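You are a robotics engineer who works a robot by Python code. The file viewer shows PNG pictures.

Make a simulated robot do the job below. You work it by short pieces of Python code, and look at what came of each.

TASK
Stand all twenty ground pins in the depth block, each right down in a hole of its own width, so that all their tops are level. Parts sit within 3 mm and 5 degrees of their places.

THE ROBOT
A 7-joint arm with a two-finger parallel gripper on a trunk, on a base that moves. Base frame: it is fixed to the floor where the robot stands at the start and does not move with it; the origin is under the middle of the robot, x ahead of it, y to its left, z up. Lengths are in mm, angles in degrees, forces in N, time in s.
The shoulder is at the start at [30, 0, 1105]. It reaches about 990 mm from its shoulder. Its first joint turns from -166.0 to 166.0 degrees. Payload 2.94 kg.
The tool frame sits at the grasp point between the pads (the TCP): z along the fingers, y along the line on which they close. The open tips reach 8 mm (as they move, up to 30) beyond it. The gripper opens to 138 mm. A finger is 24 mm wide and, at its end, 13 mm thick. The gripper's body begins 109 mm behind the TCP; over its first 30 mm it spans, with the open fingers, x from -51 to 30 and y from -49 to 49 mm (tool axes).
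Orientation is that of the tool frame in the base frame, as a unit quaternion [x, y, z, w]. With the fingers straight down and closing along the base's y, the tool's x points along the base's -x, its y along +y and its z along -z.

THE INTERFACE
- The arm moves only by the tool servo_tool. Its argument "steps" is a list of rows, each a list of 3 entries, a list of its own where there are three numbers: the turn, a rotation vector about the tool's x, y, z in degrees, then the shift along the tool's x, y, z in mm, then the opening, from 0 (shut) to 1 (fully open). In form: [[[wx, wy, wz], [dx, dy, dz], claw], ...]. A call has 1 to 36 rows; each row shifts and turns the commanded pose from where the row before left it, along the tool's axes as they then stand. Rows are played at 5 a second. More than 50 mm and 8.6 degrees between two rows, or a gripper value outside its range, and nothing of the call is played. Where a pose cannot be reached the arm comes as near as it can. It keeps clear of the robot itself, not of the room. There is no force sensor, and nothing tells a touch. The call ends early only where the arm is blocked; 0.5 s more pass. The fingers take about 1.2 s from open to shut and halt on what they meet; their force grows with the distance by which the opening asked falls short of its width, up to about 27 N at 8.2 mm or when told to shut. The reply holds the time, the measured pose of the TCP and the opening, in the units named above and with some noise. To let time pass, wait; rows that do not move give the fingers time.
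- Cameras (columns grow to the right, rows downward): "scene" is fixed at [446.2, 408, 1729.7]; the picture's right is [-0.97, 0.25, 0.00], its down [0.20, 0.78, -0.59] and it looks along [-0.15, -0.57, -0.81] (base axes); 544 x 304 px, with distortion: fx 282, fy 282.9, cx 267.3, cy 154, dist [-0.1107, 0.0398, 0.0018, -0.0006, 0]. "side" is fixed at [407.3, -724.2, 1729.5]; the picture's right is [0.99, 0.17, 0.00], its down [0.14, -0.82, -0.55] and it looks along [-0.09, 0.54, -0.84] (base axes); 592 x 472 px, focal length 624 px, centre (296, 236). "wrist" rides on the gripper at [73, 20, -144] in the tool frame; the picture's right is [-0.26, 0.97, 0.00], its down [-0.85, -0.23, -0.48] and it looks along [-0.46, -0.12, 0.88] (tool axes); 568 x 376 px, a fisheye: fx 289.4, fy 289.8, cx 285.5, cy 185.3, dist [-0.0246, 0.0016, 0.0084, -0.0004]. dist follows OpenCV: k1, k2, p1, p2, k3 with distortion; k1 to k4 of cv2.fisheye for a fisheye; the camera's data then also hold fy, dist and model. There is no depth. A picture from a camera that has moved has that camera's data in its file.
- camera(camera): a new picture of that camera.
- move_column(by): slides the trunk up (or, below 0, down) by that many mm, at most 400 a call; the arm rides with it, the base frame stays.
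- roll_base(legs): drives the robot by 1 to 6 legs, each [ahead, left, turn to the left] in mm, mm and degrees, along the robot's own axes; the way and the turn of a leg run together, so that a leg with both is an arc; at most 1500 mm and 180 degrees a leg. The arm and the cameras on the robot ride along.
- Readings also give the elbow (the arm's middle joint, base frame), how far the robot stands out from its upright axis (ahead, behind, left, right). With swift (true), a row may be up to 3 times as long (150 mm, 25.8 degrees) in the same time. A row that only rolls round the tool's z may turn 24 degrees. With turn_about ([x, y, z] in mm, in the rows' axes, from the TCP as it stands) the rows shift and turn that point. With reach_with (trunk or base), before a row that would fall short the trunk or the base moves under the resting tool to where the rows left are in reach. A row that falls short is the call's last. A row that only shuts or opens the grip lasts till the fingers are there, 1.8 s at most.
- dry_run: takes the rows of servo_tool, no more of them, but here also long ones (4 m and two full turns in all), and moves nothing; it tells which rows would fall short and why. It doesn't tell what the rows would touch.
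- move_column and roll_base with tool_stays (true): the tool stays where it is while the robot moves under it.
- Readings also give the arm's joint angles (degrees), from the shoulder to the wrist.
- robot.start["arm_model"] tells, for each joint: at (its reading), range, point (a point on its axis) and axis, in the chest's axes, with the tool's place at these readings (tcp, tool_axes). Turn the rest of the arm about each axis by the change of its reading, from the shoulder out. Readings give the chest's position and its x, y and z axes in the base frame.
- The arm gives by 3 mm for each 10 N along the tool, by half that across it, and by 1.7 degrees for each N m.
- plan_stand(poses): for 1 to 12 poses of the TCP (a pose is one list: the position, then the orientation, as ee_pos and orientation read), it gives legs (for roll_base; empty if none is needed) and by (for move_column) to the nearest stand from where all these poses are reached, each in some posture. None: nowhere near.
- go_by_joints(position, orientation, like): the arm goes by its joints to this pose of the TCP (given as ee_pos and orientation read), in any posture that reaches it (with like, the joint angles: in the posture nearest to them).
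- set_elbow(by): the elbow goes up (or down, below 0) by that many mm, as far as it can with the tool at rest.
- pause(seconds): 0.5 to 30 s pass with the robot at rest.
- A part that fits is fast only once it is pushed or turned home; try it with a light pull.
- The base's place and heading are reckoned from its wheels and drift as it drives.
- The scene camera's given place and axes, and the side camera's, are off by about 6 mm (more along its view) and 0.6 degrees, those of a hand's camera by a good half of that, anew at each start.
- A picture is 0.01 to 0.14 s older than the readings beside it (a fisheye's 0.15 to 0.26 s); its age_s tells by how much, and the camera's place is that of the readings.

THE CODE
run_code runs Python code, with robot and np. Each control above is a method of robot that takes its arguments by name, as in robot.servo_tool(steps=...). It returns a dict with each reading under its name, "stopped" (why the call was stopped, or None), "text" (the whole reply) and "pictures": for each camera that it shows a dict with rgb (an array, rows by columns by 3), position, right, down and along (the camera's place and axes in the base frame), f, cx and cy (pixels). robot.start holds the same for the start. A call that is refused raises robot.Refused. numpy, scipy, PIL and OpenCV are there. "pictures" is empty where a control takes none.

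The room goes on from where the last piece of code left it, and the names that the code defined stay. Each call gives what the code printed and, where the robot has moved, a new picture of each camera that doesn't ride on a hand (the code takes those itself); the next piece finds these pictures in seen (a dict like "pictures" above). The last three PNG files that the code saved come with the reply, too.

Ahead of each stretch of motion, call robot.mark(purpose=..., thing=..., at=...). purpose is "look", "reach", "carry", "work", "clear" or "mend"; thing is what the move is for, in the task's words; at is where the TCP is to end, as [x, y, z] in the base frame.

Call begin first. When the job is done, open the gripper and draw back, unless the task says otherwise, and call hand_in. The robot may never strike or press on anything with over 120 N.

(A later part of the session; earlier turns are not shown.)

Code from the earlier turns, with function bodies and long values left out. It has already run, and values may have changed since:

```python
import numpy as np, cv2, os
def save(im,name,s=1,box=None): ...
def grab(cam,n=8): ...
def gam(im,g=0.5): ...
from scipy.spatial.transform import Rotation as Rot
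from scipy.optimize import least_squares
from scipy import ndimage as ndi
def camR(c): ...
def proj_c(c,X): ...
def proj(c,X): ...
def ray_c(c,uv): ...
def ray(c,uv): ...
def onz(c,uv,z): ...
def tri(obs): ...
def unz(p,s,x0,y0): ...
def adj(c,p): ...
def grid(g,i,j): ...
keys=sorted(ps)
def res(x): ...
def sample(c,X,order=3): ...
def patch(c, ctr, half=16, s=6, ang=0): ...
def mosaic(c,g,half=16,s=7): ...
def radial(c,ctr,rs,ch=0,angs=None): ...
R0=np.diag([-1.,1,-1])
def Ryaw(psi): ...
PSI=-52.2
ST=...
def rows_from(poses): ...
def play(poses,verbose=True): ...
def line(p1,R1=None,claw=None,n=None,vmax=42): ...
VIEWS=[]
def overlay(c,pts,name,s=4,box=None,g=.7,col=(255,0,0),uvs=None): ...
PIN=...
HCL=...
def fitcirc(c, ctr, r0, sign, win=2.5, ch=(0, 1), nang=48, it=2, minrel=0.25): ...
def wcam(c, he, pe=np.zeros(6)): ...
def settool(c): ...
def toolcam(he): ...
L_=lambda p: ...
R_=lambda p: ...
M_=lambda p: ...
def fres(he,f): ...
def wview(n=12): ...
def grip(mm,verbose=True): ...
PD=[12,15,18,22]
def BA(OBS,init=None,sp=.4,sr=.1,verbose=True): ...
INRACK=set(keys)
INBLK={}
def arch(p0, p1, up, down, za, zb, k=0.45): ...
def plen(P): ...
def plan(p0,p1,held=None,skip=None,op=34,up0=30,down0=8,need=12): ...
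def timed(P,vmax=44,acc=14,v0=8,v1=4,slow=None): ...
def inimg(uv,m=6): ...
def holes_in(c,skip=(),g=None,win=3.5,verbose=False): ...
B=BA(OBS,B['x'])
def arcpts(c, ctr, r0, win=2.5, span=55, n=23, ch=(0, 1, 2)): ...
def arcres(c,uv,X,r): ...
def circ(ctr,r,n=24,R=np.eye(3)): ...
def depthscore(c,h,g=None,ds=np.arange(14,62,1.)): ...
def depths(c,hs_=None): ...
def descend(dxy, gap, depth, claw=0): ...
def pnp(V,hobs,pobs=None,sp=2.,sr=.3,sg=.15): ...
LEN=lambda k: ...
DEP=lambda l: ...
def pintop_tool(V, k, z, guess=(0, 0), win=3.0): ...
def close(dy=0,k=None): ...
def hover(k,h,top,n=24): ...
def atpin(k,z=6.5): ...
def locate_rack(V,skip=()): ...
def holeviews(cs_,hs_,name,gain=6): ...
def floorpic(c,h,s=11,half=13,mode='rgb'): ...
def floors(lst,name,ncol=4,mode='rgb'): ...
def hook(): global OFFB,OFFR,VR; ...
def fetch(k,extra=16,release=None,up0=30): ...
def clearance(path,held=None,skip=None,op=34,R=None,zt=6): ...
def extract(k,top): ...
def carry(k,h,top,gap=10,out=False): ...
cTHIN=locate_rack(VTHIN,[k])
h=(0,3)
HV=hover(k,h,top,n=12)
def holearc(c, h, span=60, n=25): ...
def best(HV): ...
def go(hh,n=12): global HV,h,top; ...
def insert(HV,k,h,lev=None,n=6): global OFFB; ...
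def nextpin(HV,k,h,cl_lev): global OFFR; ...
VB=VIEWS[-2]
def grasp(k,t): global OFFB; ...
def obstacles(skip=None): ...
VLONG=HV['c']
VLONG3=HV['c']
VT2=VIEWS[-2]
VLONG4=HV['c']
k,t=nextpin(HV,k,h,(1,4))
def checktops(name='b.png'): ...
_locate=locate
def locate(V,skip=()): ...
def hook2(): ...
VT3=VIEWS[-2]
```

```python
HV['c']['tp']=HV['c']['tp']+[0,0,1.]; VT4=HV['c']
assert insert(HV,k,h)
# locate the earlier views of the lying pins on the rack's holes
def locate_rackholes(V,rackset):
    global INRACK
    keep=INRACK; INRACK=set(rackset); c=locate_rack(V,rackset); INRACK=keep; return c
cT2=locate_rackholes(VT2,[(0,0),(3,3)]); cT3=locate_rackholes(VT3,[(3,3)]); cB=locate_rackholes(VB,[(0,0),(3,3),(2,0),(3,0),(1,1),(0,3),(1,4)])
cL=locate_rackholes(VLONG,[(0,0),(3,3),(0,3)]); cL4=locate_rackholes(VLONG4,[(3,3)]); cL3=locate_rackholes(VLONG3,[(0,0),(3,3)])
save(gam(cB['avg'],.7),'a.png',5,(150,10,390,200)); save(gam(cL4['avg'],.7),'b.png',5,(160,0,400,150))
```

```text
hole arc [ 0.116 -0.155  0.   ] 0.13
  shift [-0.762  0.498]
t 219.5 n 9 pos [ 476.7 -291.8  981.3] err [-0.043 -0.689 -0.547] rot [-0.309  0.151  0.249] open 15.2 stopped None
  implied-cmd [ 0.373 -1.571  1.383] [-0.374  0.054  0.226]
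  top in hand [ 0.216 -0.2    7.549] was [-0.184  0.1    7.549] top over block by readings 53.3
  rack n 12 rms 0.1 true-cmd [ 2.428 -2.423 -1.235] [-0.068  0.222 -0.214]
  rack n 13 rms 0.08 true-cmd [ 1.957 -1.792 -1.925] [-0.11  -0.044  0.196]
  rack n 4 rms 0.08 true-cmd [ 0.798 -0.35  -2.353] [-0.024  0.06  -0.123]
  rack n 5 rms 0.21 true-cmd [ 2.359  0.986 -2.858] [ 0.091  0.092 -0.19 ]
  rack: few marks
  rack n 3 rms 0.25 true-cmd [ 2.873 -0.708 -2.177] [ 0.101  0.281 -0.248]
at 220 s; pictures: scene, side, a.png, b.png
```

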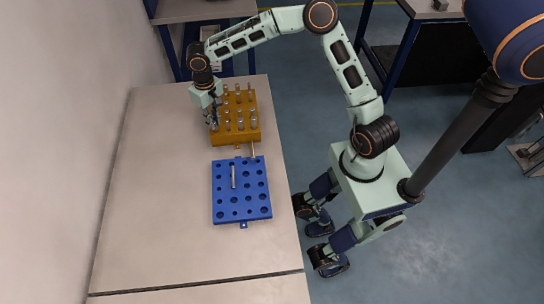

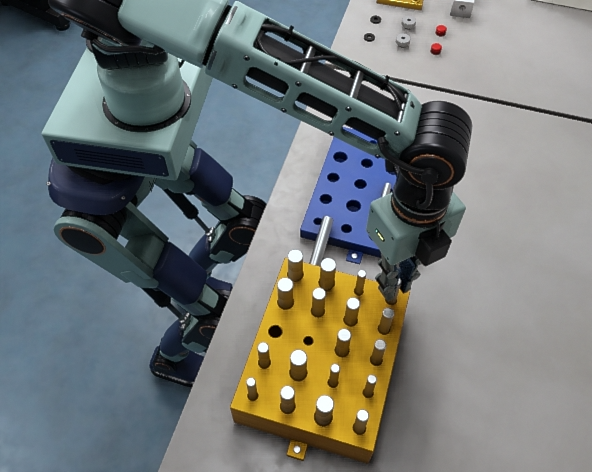

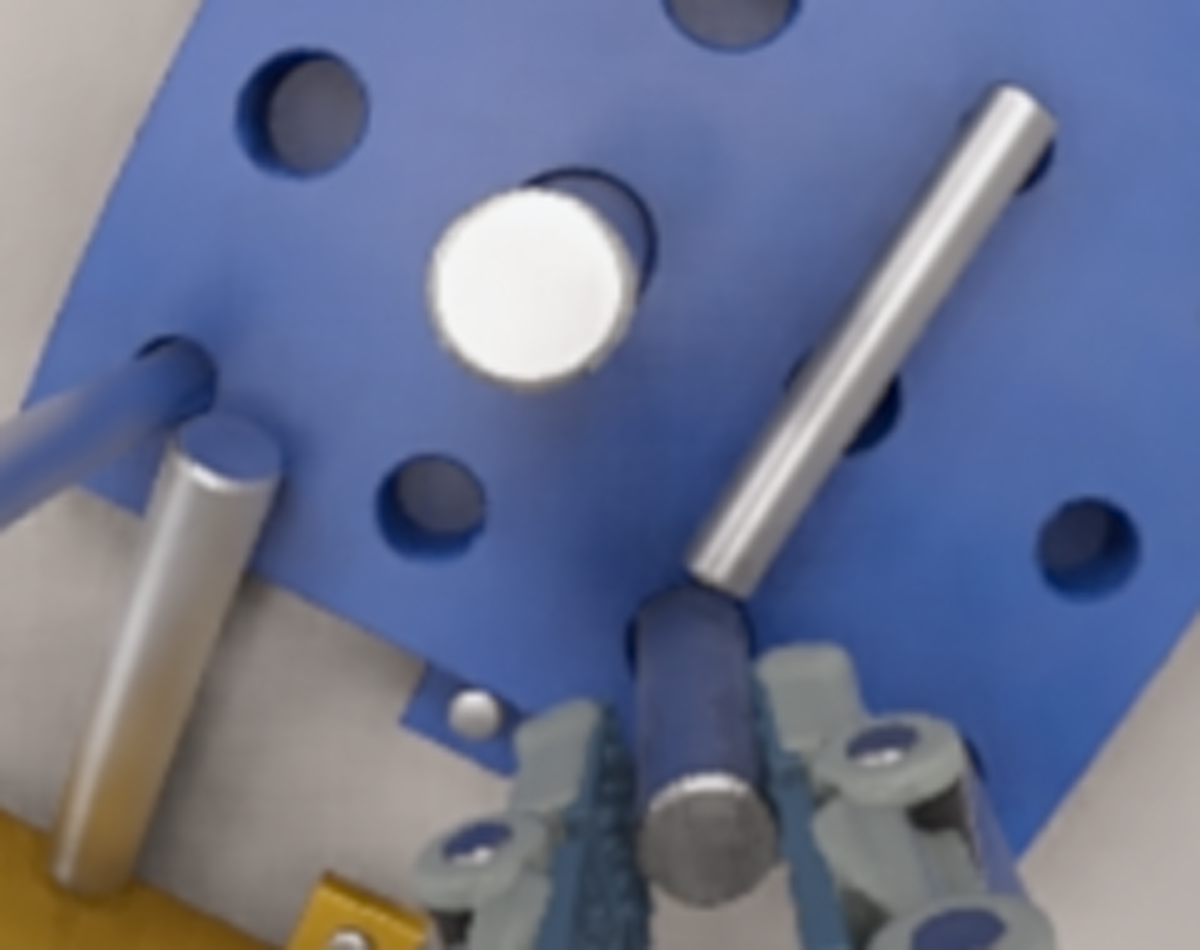

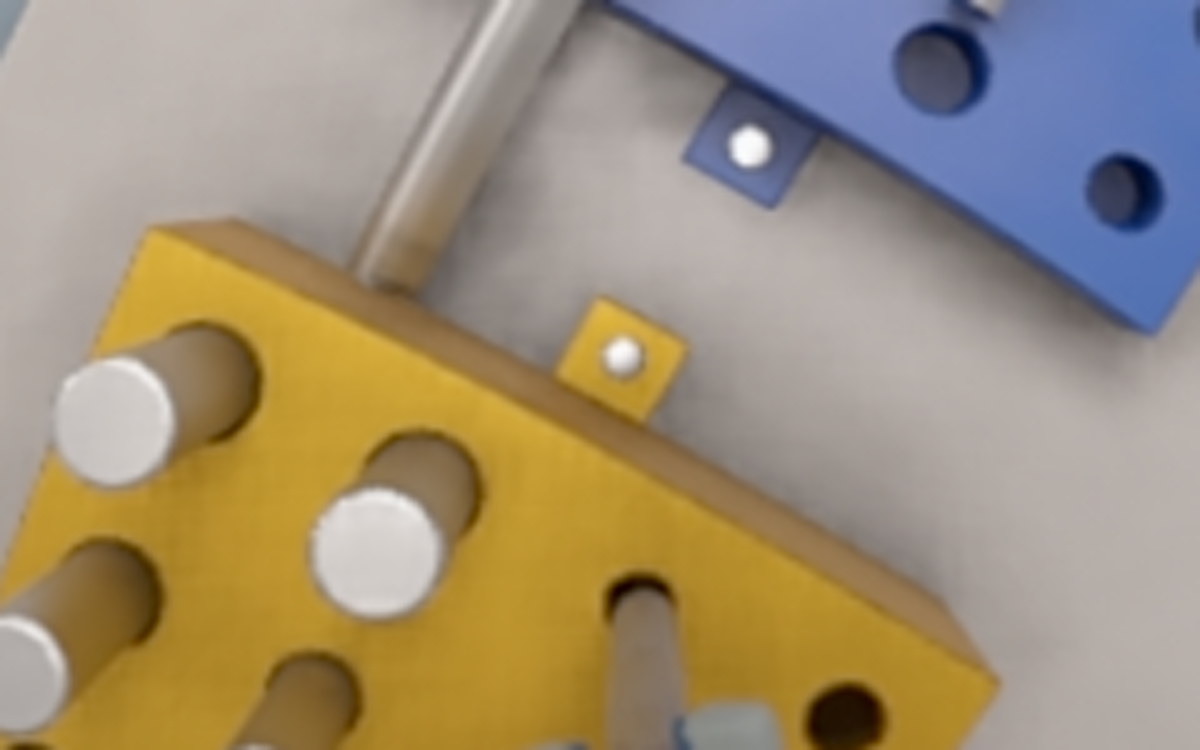

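```python
def cyl_edges(c,A,Bp,r,ss,win=2.2):
    u=(Bp-A)/np.linalg.norm(Bp-A); out=[]
    for s in ss:
        P_=A+(Bp-A)*s; v=P_-c['position']; n=np.cross(u,v); n/=np.linalg.norm(n)
        for sg in(-1,1):
            rs=np.arange(r-win,r+win,.06); X=P_+sg*rs[:,None]*n+np.array([-1.,0,1.])[:,None,None]*u
            if not inimg(proj(c,P_+sg*r*n)[0],3) and c.get('model')=='fisheye': continue
            p=sample(c,X).mean(0); g=np.linalg.norm(ndi.gaussian_filter1d(p,3,axis=0,order=1,mode='nearest'),axis=1); kk=g.argmax()
            if 2<kk<len(rs)-3: out.append((sg,ray(c,proj(c,X[1,kk]))[0],g[kk]))
    return out
def cyl_res(c,E,A,u,r):
    o=[]
    for sg,d,w in E:
        n=np.cross(u,d); n/=np.linalg.norm(n); o.append((c['position']-A)@n*sg-r)
    return np.array(o)
def cylpts(A,Bp,r,n=16):
    u=(Bp-A)/np.linalg.norm(Bp-A); a=np.cross(u,[1,0.1,0.3]); a/=np.linalg.norm(a); R=np.c_[a,np.cross(u,a),u]
    return np.vstack([circ(A,r,n,R),circ(Bp,r,n,R)])
zt=B['GR'][2]+6
A=onz(cB,unz((1030,105),5,150,10),zt+3)[0]; Bp=onz(cB,unz((718,585),5,150,10),zt+3)[0]; A[2]=Bp[2]=zt; print(A,Bp,np.linalg.norm(A-Bp))
for c in(cB,cTHIN,cT2,cT3):
    a,b=A.copy(),Bp.copy()
    for it in range(3):
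        E=cyl_edges(c,a,b,6,np.linspace(.08,.92,22))
        def f(q): a_=A+[q[0],0,0]; b_=Bp+[q[1],0,0]; return cyl_res(c,E,a_,(b_-a_)/np.linalg.norm(b_-a_),q[2])
        s=least_squares(f,[0,0,6],loss='cauchy',f_scale=.3); a,b=A+[s.x[0],0,0],Bp+[s.x[1],0,0]
    print(a,b,s.x[2],np.median(np.abs(s.fun)))
U0=np.array([370,-157,900.]); L0=np.array([356,-256,867.])
LV=[(cB,np.linspace(.1,.3,8)),(cB,np.linspace(.45,.95,14)),(cL,np.linspace(.05,.85,20)),(cL3,np.linspace(.1,.85,20)),(cL4,np.linspace(.4,.85,14))]
Sn=grab('side',12); cs=adj(Sn,B['side']); LV.append((cs,np.linspace(.05,.7,16)))
Uo=[(cB,unz((228,452),5,150,10)),(cL,unz((602,100),4,220,0))]; print(tri(Uo))
a,b=tri(Uo)[0],L0.copy()
for it in range(4):
    Es=[cyl_edges(c,a,b,9,ss,win=3 if it<2 else 2) for c,ss in LV]
    def f(q):
        a_,b_=q[:3],q[3:6]; u=(b_-a_)/np.linalg.norm(b_-a_)
        return np.concatenate([cyl_res(c,E,a_,u,q[6]) for (c,ss),E in zip(LV,Es)]+[3*(proj(cB,a_)[0]-Uo[0][1]),[3*(np.linalg.norm(b_-a_)-107)]])
    s=least_squares(f,np.r_[a,b,9],loss='cauchy',f_scale=.4); a,b=s.x[:3],s.x[3:6]
    print(a,b,s.x[6],np.median(np.abs(s.fun)),np.degrees(np.arcsin((a-b)[2]/107)),np.degrees(np.arctan2((a-b)[1],(a-b)[0])))
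LU,LL=a,b
overlay(cB,np.vstack([cylpts(LU,LL,9),cylpts(A,Bp,6)]),'a.png',5,(150,10,390,200))
overlay(cL,np.vstack([cylpts(LU,LL,9),cylpts(A,Bp,6)]),'b.png',5,(280,0,480,130))
```

```text
[458.419 -58.449 887.411] [ 446.033 -146.493  887.411] 88.91121997119767
[459.25  -58.449 887.411] [ 446.675 -146.493  887.411] 4.70264300727225 0.06717233088852392
[459.02  -58.449 887.411] [ 446.215 -146.493  887.411] 4.84046634411679 0.09676309322560606
[459.793 -58.449 887.411] [ 447.432 -146.493  887.411] 4.375333358951356 0.028790493670019845
[458.872 -58.449 887.411] [ 445.823 -146.493  887.411] 5.155595746402017 0.08586666116128017
(array([ 368.718, -151.826,  897.997]), [array([0.3, 0.6]), array([-0.2, -0.5])])
[ 369.188 -155.568  896.53 ] [ 355.065 -256.408  863.654] 7.624368153856677 0.3775440248405575 17.89391466819024 82.02757164509833
[ 369.152 -155.548  896.439] [ 355.122 -256.471  863.78 ] 7.651697131192761 0.3224325504915102 17.77148827642579 82.08541177252037
[ 369.195 -155.427  896.69 ] [ 355.191 -256.4    864.172] 7.628148194478345 0.24444271198405865 17.692345683065447 82.10414933554618
[ 369.231 -155.384  896.844] [ 355.23  -256.38   864.396] 7.614236370885912 0.25371548004658173 17.652879354997744 82.10758081927911
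at 220 s; pictures: a.png, b.png
```

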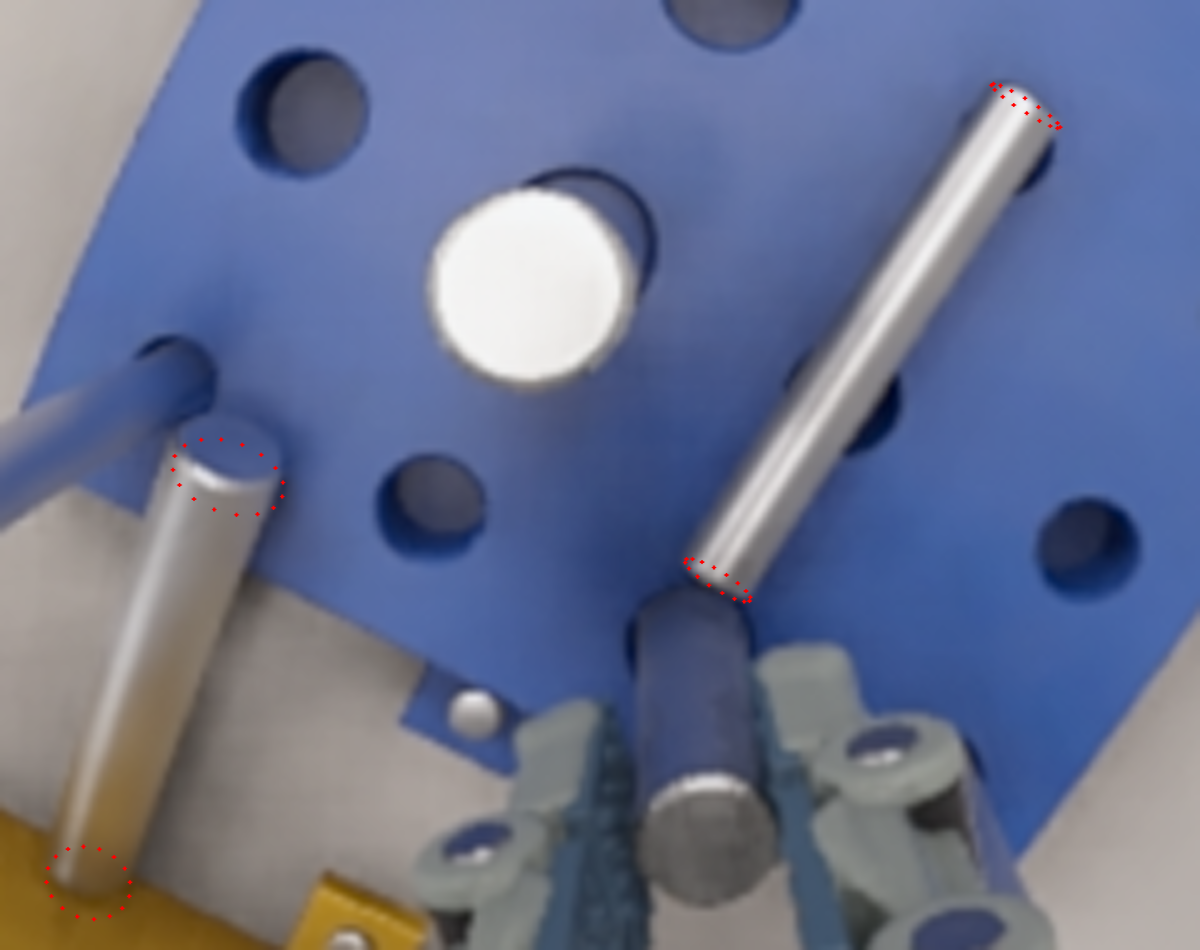

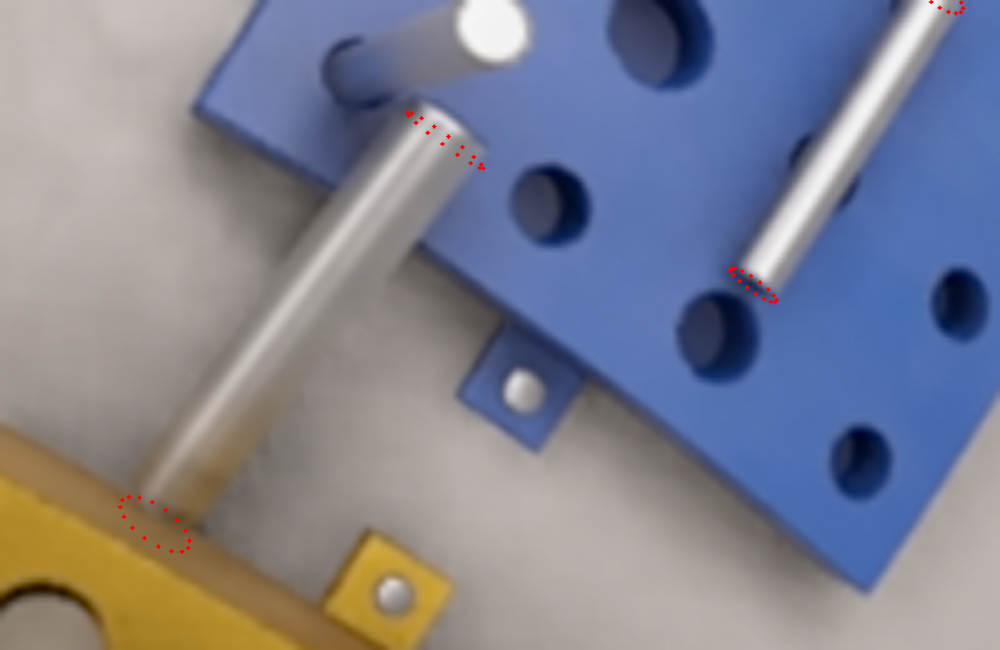

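```python
TA=np.array([459.0,-57.8,887.4]); TB=np.array([446.2,-147.5,887.4]); LU=np.array([369.6,-152.0,898.3]); LD=np.array([-np.cos(np.radians(17.7))*np.cos(np.radians(82.1)),-np.cos(np.radians(17.7))*np.sin(np.radians(82.1)),-np.sin(np.radians(17.7))])
def Rlean(psi,tilt,az):
    # fingers-down pose of yaw psi, then the wrist leaned by tilt toward the azimuth az
    a=np.radians(az); return Rot.from_rotvec(np.radians(tilt)*np.array([-np.sin(a),np.cos(a),0])).as_matrix()@Ryaw(psi)
def boxpts(x0,x1,y0,y1,z0,z1,st=6):
    g=[np.linspace(a,b,max(2,int(abs(b-a)/st)+1)) for a,b in((x0,x1),(y0,y1),(z0,z1))]; P_=np.stack(np.meshgrid(*g,indexing='ij'),-1)
    m=np.zeros(P_.shape[:3],bool); m[[0,-1]]=True; m[:,[0,-1]]=True; m[:,:,[0,-1]]=True; return P_[m]
def handpts(op):
    o=[]; a=np.linspace(0,2*np.pi,14,endpoint=False)
    for s in(-1,1):
        F=[boxpts(-12,12,op/2,op/2+13,-5,30,4),boxpts(-12,12,op/2,op/2+19,-46,-5)]
        for yc,zc,rr in((op/2+13,-7,10.5),(op/2+14,-46,12)):
            F.append(np.array([[x,yc+rr*np.cos(b),zc+rr*np.sin(b)] for x in np.linspace(-14,14,6) for b in a]))
        F.append(np.array([[x,op/2+5+(35-op/2)*u+w,-46-63*u] for x in(-13,0,13) for u in np.linspace(0,1,8) for w in(0,20)]))
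        o.append(np.vstack(F)*[1,s,1])
    o+=[boxpts(-51,30,-49,49,-200,-109,14),boxpts(-88,-51,-28,28,-190,-125,12),boxpts(50,102,-8,48,-180,-122,12),boxpts(-55,55,-55,55,-330,-200,25)]
    return np.vstack(o)
def boxd(P_,g,hx,hy):
    a=np.radians(g[3]); d=P_[:,:2]-g[:2]; u=np.abs(d@[np.cos(a),np.sin(a)])-hx; w=np.abs(d@[-np.sin(a),np.cos(a)])-hy; v=P_[:,2]-g[2]
    return np.linalg.norm(np.maximum(np.c_[u,w,v],0),axis=1)+np.minimum(np.max(np.c_[u,w,v],1),0)
def envd(P_,skiph=None,lying=()):
    o={'block':boxd(P_,B['G'],96,120).min(),'rack':boxd(P_,B['GR'],96,120).min(),'table':(P_[:,2]-857).min()}; m=1e9
    for hh,kk in INBLK.items():
        if hh==skiph: continue
        t_=grid(B['G'],*hh); hd=np.hypot(*(P_[:,:2]-t_[:2]).T)-PD[HCL[hh]]/2; v=P_[:,2]-t_[2]-52.5
        m=min(m,(np.hypot(np.maximum(hd,0),np.maximum(v,0))+np.minimum(np.maximum(hd,v),0)).min())
    o['pins']=m
    for nm,(a,b,r_) in dict(lying).items():
        u=b-a; s=np.clip((P_-a)@u/(u@u),0,1); o[nm]=(np.linalg.norm(P_-a-s[:,None]*u,axis=1)-r_).min()
    return o
def sweep(poses,extra=None,skiph=None,lying=(),off=np.zeros(3)):
    out={}; prev=(ST['p'],ST['R'],ST['claw']) if poses[0] is None else poses[0]; 
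    for i,(q,Q,cl) in enumerate(poses[1:]):
        for a in(.5,1):
            p=prev[0]+(q-prev[0])*a+off; R=Rot.from_rotvec(Rot.from_matrix(Q@prev[1].T).as_rotvec()*a).as_matrix()@prev[1]
            P_=handpts(max(cl*138,12)) if extra is None else extra
            for nm,v in envd(P_@R.T+p,skiph,lying).items():
                if nm not in out or v<out[nm][0]: out[nm]=(round(float(v),1),i)
        prev=(q,Q,cl)
    return out
LY={'long':(LU,LU+107*LD,9),'thin':(TA,TB,6)}
BETA=50; AZT=np.degrees(np.arctan2(*(TA-TB)[[1,0]])); RT=Rlean(AZT,BETA,AZT); print(AZT,RT)
uT=(TB-TA)/np.linalg.norm(TB-TA); dT=RT.T@uT; print('pin direction in tool',dT)
sb,cb=np.sin(np.radians(BETA)),np.cos(np.radians(BETA))
def thin_grasp(g=.3,over=3.):
    e=np.array([-11.7,-.45,29.7-(6-g)/cb]); topT=e-over*dT     # pin's end in tool axes
    return TA-RT@topT,topT
pT,topT=thin_grasp(); print(pT,topT,envd(handpts(26)@RT.T+pT,lying=LY))
# insertion pose
H=grid(B['G'],1,2)
for yaw in(-7.3,-4,0):
    RI=Rlean(yaw,90-BETA,180+yaw); pI=H+[0,0,52]-RI@topT
    print(yaw,RI@dT,pI,envd(handpts(12)@RI.T+pI),envd(handpts(22)@RI.T+pI))
def smooth(t): t=np.clip(t,0,1); return 3*t**2-2*t**3
def trap(t,a=.22):
    t=np.clip(t,0,1); v=1/(1-a); return np.where(t<a,v*t*t/(2*a),np.where(t>1-a,1-v*(1-t)**2/(2*a),v*(t-a/2)))
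def resample(P_,s):
    L=np.r_[0,np.cumsum(np.linalg.norm(np.diff(P_,axis=0),axis=1))]+np.arange(len(P_))*1e-9; return np.stack([np.interp(s*L[-1],L,P_[:,i]) for i in range(3)],1)
OFFT=np.array([1.5,-1.5,-1.5]); pre=pT+[0,0,14]-OFFT
n=27; tt=np.arange(1,n+1)/n; Pth=arch(ST['p'],pre,38,10,30,70); sP=np.interp(tt,[0,.04,.11,.2,.5,.85,.96,1],[0,.015,.07,.15,.53,.94,.995,1]); Qp=resample(Pth,sP)
w=trap((tt-.11)/(.95-.11),.15); wt=smooth((tt-.25)/.7)
posesT=[(q,Rlean(PSI+(AZT-PSI)*a,BETA*b,AZT),28/138) for q,a,b in zip(Qp,w,wt)]
rows=rows_from(posesT); print(np.array([[np.linalg.norm(r[0]),np.linalg.norm(r[1])] for r in rows]).T)
print(sweep([(ST['p'],ST['R'],28/138)]+posesT,lying=LY,off=OFFT))
print(robot.dry_run(steps=rows)['text']); print(ST['last']['joint angles'])
```

```text
81.87884033025915 [[-0.091 -0.99  -0.108]
 [-0.636  0.141 -0.758]
 [ 0.766 -0.    -0.643]]
pin direction in tool [ 0.643 -0.     0.766]
[459.323 -52.353 909.754] [-13.628  -0.45   18.534] {'block': np.float64(181.87146966979356), 'rack': np.float64(-0.1339530897082568), 'table': np.float64(24.277350384158353), 'pins': np.float64(196.35236914324932), 'long': np.float64(85.22773801254881), 'thin': np.float64(6.550001297116564)}
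-7.3 [-0. -0. -1.] [ 349.194 -373.445  978.549] {'block': np.float64(26.743124839706297), 'rack': np.float64(192.67178609579904), 'table': np.float64(90.85457723371564), 'pins': np.float64(10.05975305237398)} {'block': np.float64(26.743124839706297), 'rack': np.float64(187.98641088727837), 'table': np.float64(90.85457723371564), 'pins': np.float64(5.979931638312667)}
-4 [-0. -0. -1.] [ 349.042 -374.724  978.549] {'block': np.float64(26.743124839706297), 'rack': np.float64(193.36382687548124), 'table': np.float64(90.85457723371564), 'pins': np.float64(11.27865848887131)} {'block': np.float64(26.743124839706297), 'rack': np.float64(188.68360972239512), 'table': np.float64(90.85457723371564), 'pins': np.float64(6.722962062250491)}
0 [ 0. -0. -1.] [ 348.956 -376.282  978.549] {'block': np.float64(26.743124839706297), 'rack': np.float64(194.28110641795675), 'table': np.float64(90.85457723371564), 'pins': np.float64(12.47603387156092)} {'block': np.float64(26.743124839706297), 'rack': np.float64(189.62770914128538), 'table': np.float64(90.85457723371564), 'pins': np.float64(8.393654062193873)}
[[ 0.     0.     0.001  1.084  3.128  5.172  6.814  6.981  7.081  7.228  7.397  7.567  7.722  7.849  7.942  7.994  8.002  7.968  7.891  7.776  7.631  7.466
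   6.746  4.676  2.519  0.465  0.   ]
 [ 4.865  9.767 10.233 11.531 11.457 14.103 16.307 16.412 16.432 16.432 16.432 16.432 16.432 15.814 15.195 15.194 15.192 15.188 15.182 15.175 15.168 15.163
  14.733  6.484  6.486  6.097  1.622]]
{'block': (31.7, 0), 'rack': (13.9, 26), 'table': (38.3, 26), 'pins': (6.5, 0), 'long': (86.0, 26), 'thin': (9.7, 26)}
every row is in reach
[-109.8, -43.2, -122.7, 89.2, -38.5, 68.9, 46.4]
at 220 s; pictures: scene, side
```

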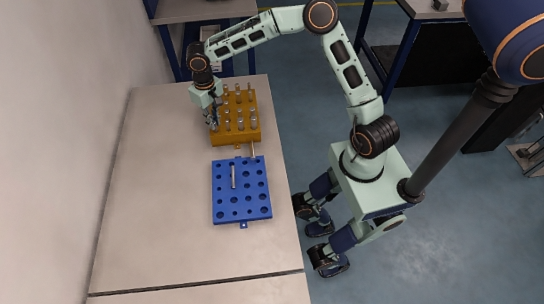

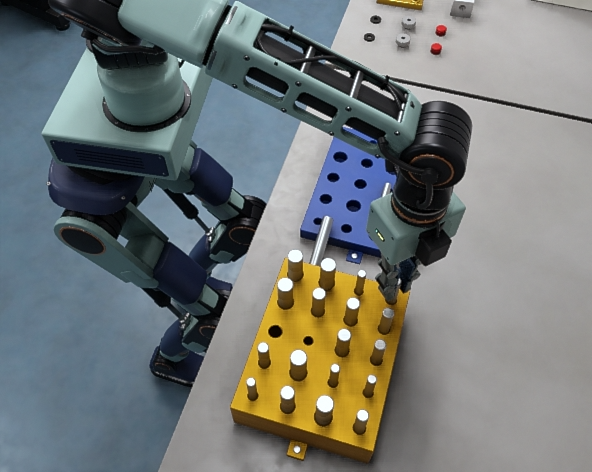

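```python
def Rpt(psi,th): return Rot.from_euler('z',psi,degrees=True).as_matrix()@Rot.from_euler('y',th,degrees=True).as_matrix()@R0
print(np.abs(Rpt(AZT,BETA)-RT).max())
RI=Rpt(0,BETA-90); pI=H+[0,0,52]-RI@topT
seq=posesT[2::3]+[(pT,RT,.1),(pT+[0,0,50],RT,.1)]
for a in np.linspace(.125,1,8): seq.append((pT+[0,0,50]+(pI+[0,0,115]-pT-[0,0,50])*[a,a,min(1,a*1.6)],Rpt(AZT*(1-a),BETA-90*a),.1))
seq+=[(pI+[0,0,50],RI,.1),(pI,RI,.1)]
d=robot.dry_run(steps=rows_from(seq))['text']; print(d)
assert 'every row is in reach' in d
robot.mark(purpose='clear',thing='ground pin',at=[float(a) for a in ST['p']]); grip(28)
robot.mark(purpose='mend',thing='ground pin',at=[float(a) for a in pT])
r=play(posesT+[posesT[-1]]); print(r['text'])
VP=wview(16); cP=locate_rack(VP)
overlay(cP,np.vstack([cylpts(TA,TB,6)]+[circ(grid(B['GR'],*q),PD[PIN[q][0]]/2+1.5,12) for q in keys]),'a.png',3,(100,0,500,330))
```

```text
2.783822392659933e-17
every row is in reach
t 220.1 n 1 pos [ 477.3 -290.2  980.5] err [ 0.557  0.911 -1.347] rot [ 0.053 -0.153  0.095] open 27.9 stopped None
t 225.9 n 28 pos [457.7 -52.  924.4] err [-0.123 -1.147 -0.854] rot [-0.114 -0.019 -0.193] open 27.9 stopped None
time: 225.9
ee_pos: [457.7, -52.0, 924.4]
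orientation: [-0.592, 0.685, -0.277, -0.32]
opening: 27.9
joint angles: [-158.2, -55.1, -124.2, 105.8, -73.2, 101.2, -16.0]
elbow: [324.9, -85.8, 1294.3]
joints allow a turn about the tool's z of: [190.0, -160.0]
trunk travel left (down, up): [-325.0, 129.0]
robot x, y, heading: [0.7, 3.0, -0.0]
stands out: [536.0, 283.0, 283.0, 283.0]
chest position: [-0.5, -0.2, 1104.2]
chest axes: [[1.0, 0.0, 0.0], [0.0, 1.0, 0.0], [0.0, 0.0, 1.0]]
  implied-cmd [ 1.06   1.003 -0.025] [-0.038  0.074 -0.154]
  rack n 10 rms 0.09 true-cmd [ 0.528 -0.037 -1.147] [-0.028  0.114 -0.173]
at 226 s; pictures: scene, side, a.png
```

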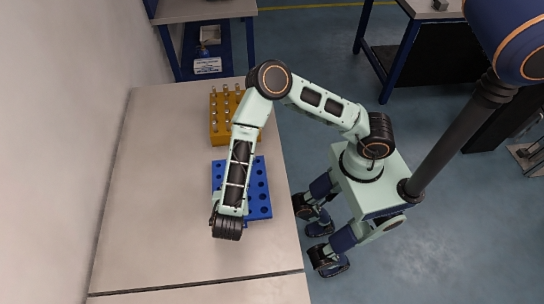

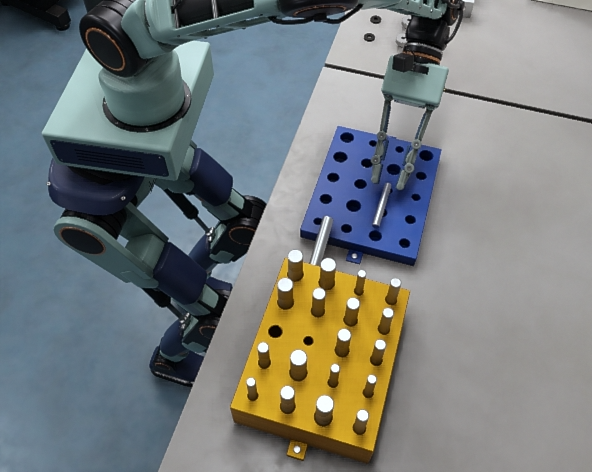

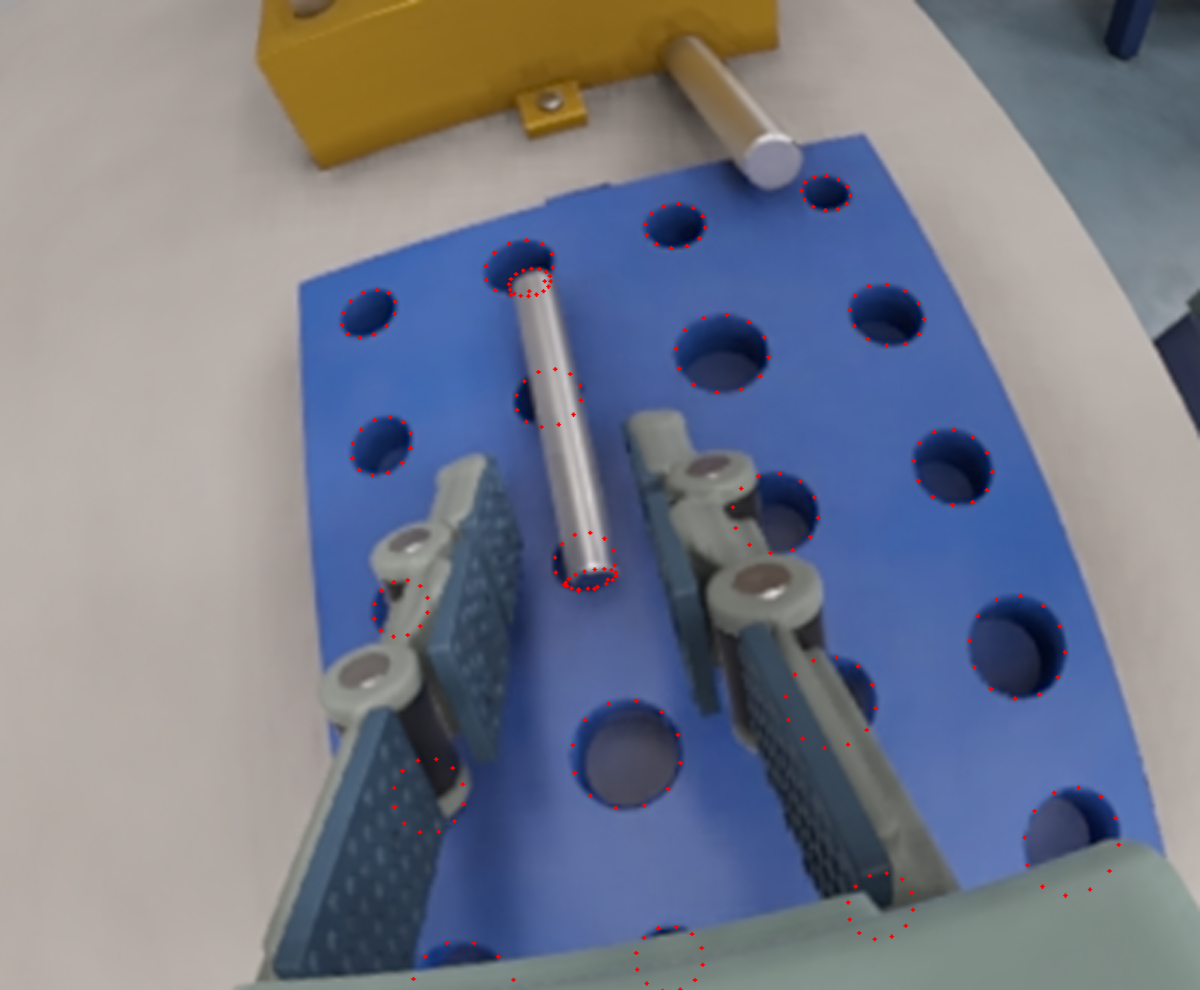

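```python
print(B['f'])
def padpts(op,zt=29.7,hx=11.7):
    o=[]
    for s in(-1,1):
        o+=[[x,s*op/2,zt] for x in np.linspace(-hx,hx,5)]+[[x,s*op/2,z] for x in(-hx,hx) for z in np.linspace(0,zt,5)]+[[x,s*(op/2+13),zt] for x in(-hx,0,hx)]
    return np.array(o)
Pw=padpts(28)@cP['tR'].T+cP['tp']; print('lowest over rack',Pw[:,2].min()-B['GR'][2])
overlay(cP,Pw,'a.png',10,(230,120,350,230))
Sn=grab('side',16); cs=adj(Sn,B['side'])
overlay(cs,np.vstack([Pw,cylpts(TA,TB,6,10)]),'b.png',16,(360,155,420,215))
E=cyl_edges(cP,TA,TB,6,np.linspace(.08,.92,22))
def f(q): a_=TA+[q[0],0,0]; b_=TB+[q[1],0,0]; return cyl_res(cP,E,a_,(b_-a_)/np.linalg.norm(b_-a_),q[2])
s=least_squares(f,[0,0,6],loss='cauchy',f_scale=.3); print(s.x)
```

```text
[ 13.348  14.065 -68.108  13.632  12.939 -28.903   8.174  21.225  11.453   0.752   0.199]
lowest over rack 14.60183538292938
[ 0.408 -0.13   4.941]
at 226 s; pictures: a.png, b.png
```

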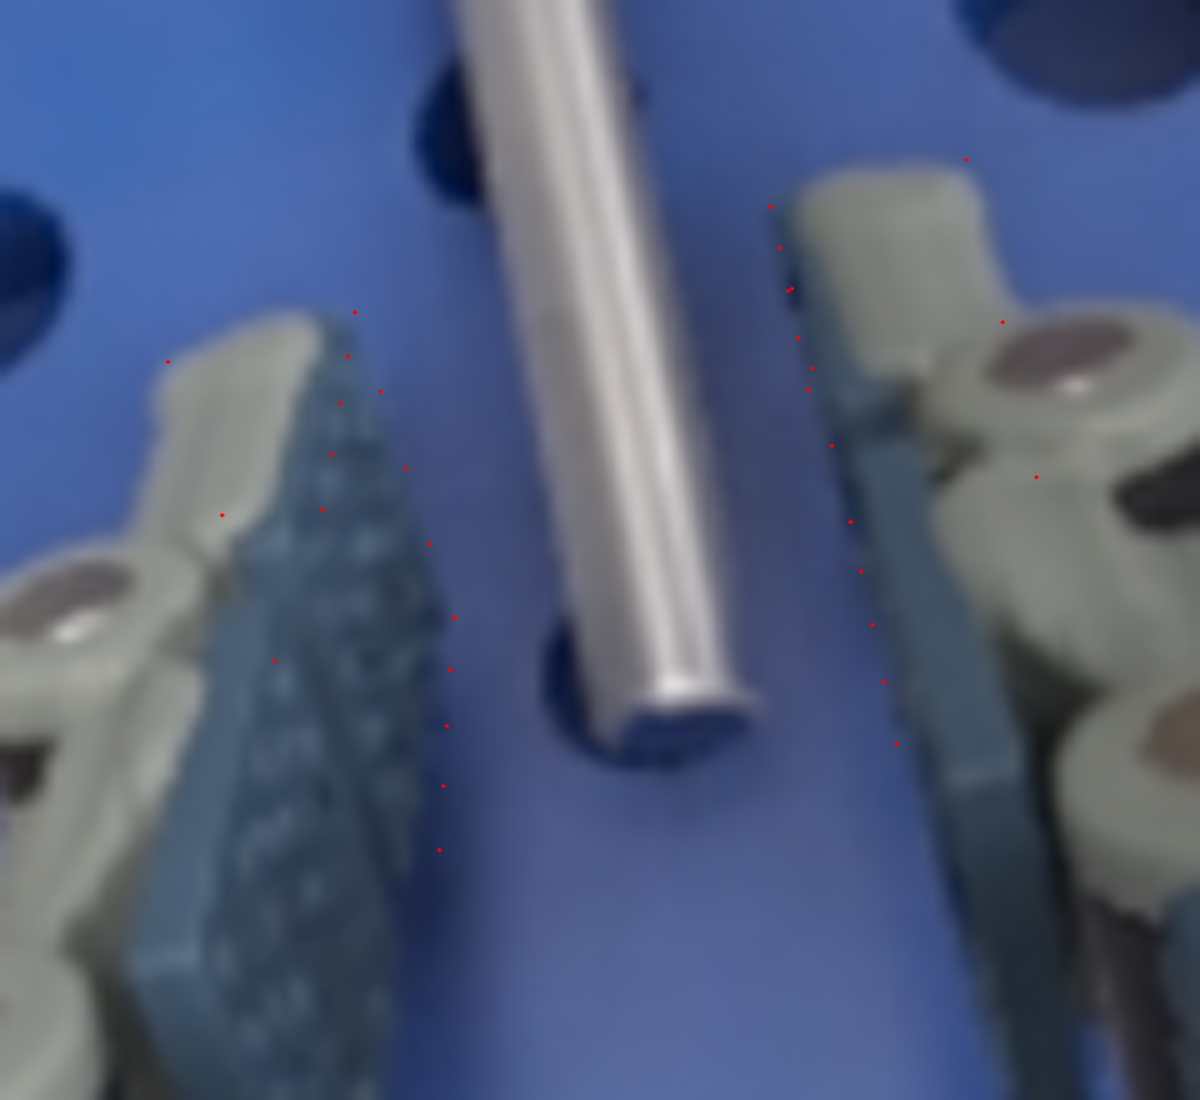

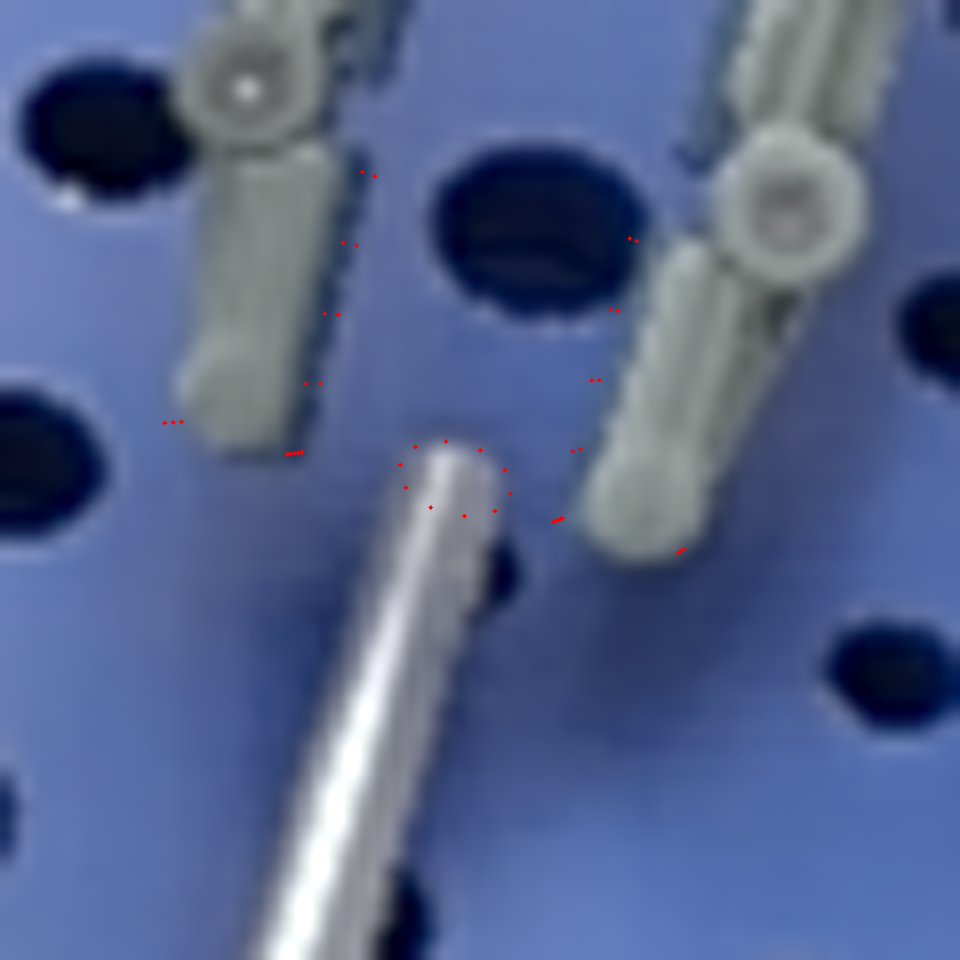

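```python
tgt=pT+[.35,0,0]-(cP['tp']-VP['cmd']); p=ST['p'].copy()
robot.mark(purpose='mend',thing='ground pin',at=[float(a) for a in tgt])
r=play([(p+(tgt-p)*a,RT,21/138) for a in(.3,.65,.9,1,1,1)])
VP2=wview(12); cP2=locate_rack(VP2); Pw=padpts(21)@cP2['tR'].T+cP2['tp']; print('lowest over rack',Pw[:,2].min()-B['GR'][2])
print('pin end in tool',cP2['tR'].T@(TA+[.35,0,0]-cP2['tp']),'planned',topT)
overlay(cP2,np.vstack([Pw,cylpts(TA,TB,6,10)]),'a.png',7,(225,75,345,230))
```

```text
t 227.2 n 6 pos [459.5 -52.1 911.3] err [0.355 0.216 0.399] rot [-0.223  0.023 -0.11 ] open 21.2 stopped None
  implied-cmd [0.654 2.07  1.913] [-0.19   0.024 -0.165]
  rack n 11 rms 0.08 true-cmd [ 1.493  0.095 -0.491] [-0.216  0.026 -0.219]
lowest over rack 1.0011167972353405
pin end in tool [-14.031   0.467  19.109] planned [-13.628  -0.45   18.534]
at 227 s; pictures: scene, side, a.png
```

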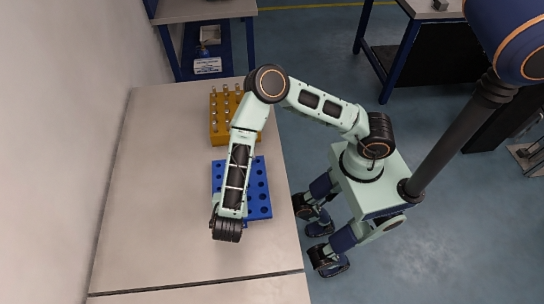

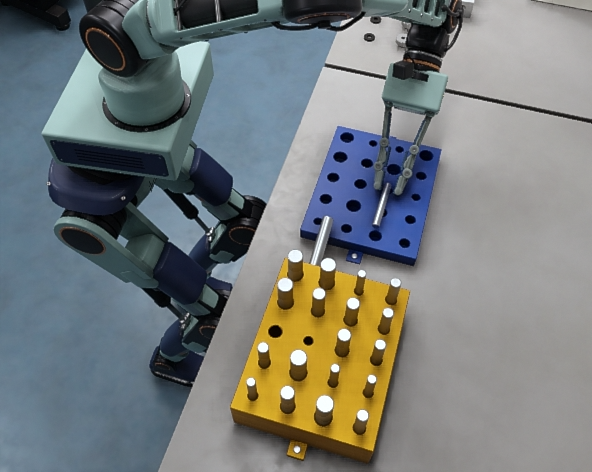

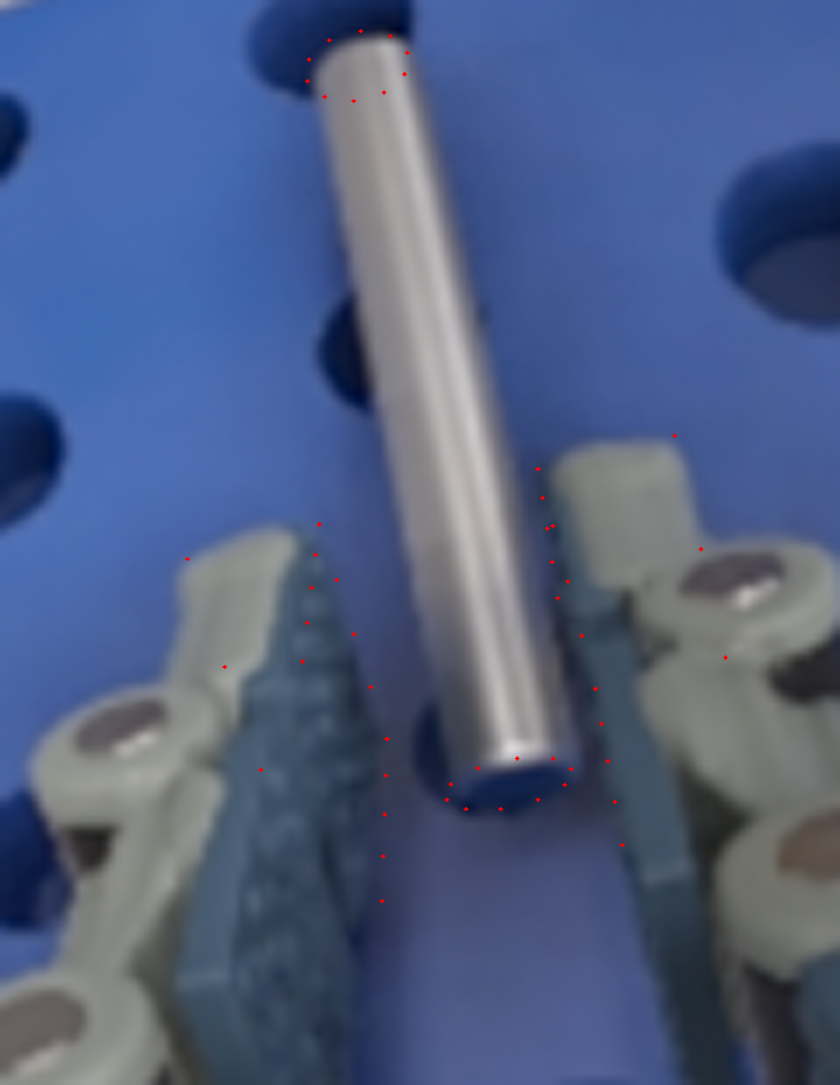

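```python
p=ST['p']+RT@[0,.9,0]+[0,0,-.5]; r=play([(p,RT,21/138),(p,RT,0)])
VP3=wview(12); cP3=locate_rack(VP3); Pw=padpts(12)@cP3['tR'].T+cP3['tp']; print('lowest over rack',Pw[:,2].min()-B['GR'][2])
a,b=TA.copy(),TB.copy()
for it in range(2):
    E=cyl_edges(cP3,a,b,6,np.linspace(.3,.92,18))
    def f(q): a_=TA+[q[0],0,0]; b_=TB+[q[1],0,0]; return cyl_res(cP3,E,a_,(b_-a_)/np.linalg.norm(b_-a_),q[2])
    s=least_squares(f,[0,0,6],loss='cauchy',f_scale=.3); a,b=TA+[s.x[0],0,0],TB+[s.x[1],0,0]
print(s.x); At=cP3['tR'].T@(a-cP3['tp']); Bt=cP3['tR'].T@(b-cP3['tp']); print(At,Bt)
overlay(cP3,np.vstack([Pw,cylpts(a,b,6,10)]),'a.png',7,(225,75,345,230))
```

```text
t 228.3 n 2 pos [458.8 -53.  910.9] err [ 0.546 -0.811  0.499] rot [-0.014 -0.134 -0.229] open 11.9 stopped None
  implied-cmd [1.34  1.542 1.393] [-0.045 -0.226 -0.036]
  rack n 12 rms 0.13 true-cmd [ 0.657  0.325 -0.484] [-0.136 -0.156 -0.153]
lowest over rack 0.4244459467113302
[ 0.821 -0.513  5.011]
[-13.598  -1.686  18.85 ] [44.633 -0.607 88.52 ]
at 228 s; pictures: scene, side, a.png
```

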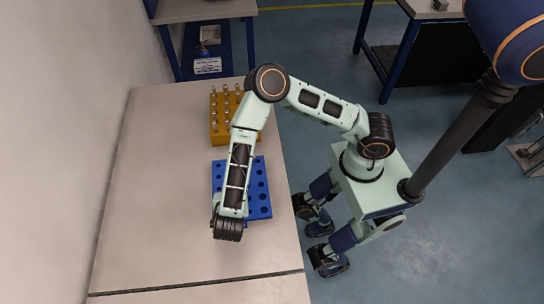

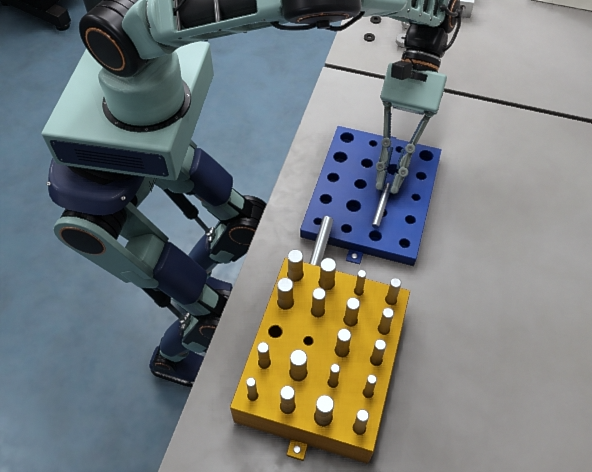

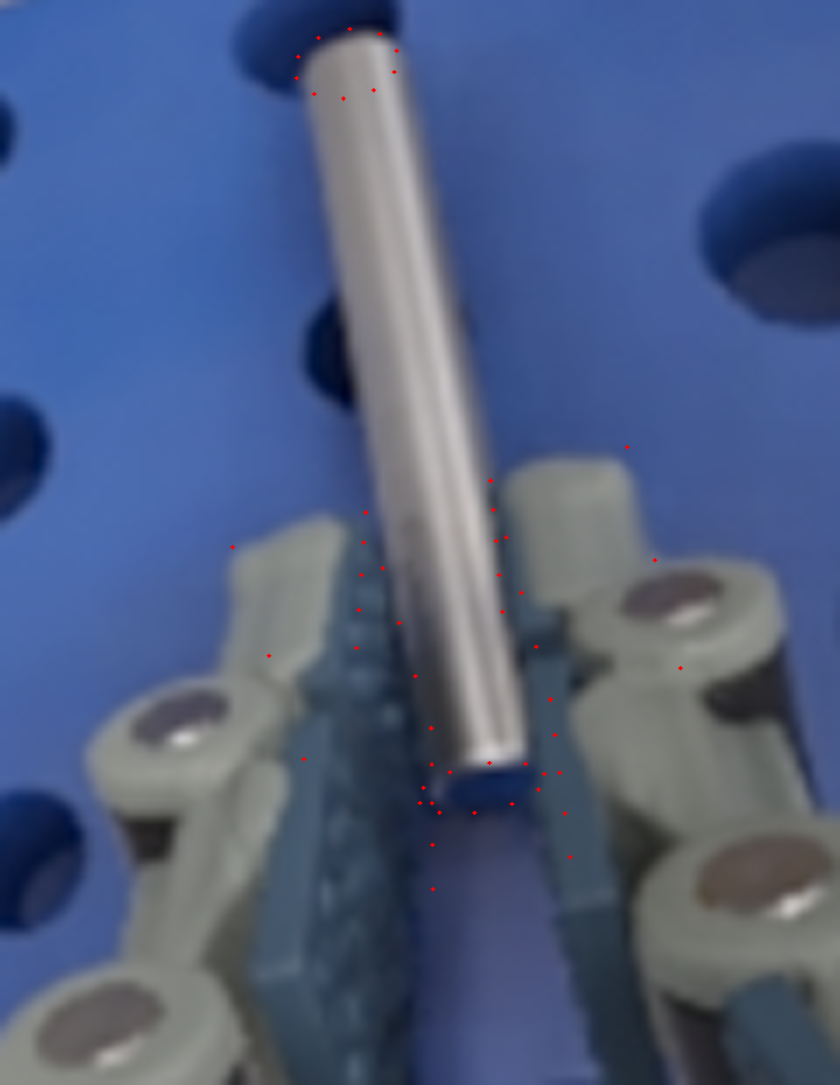

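```python
robot.mark(purpose='mend',thing='ground pin',at=[float(a) for a in pI])
p=ST['p'].copy(); r=play([(p+[0,0,dz],RT,0) for dz in(2,6,11,15,17,17)])
VP4=wview(12); tc=toolcam(B['he']); tc['avg']=VP4['avg']
overlay(tc,cylpts(At,Bt,6,10),'a.png',7,(225,75,345,230))
```

```text
t 229.6 n 6 pos [457.4 -52.9 927. ] err [-0.854 -0.711 -0.401] rot [ 0.091 -0.181 -0.119] open 11.9 stopped None
  implied-cmd [ 0.008 -0.597 -0.368] [ 0.34  -0.104 -0.227]
at 230 s; pictures: scene, side, a.png
```

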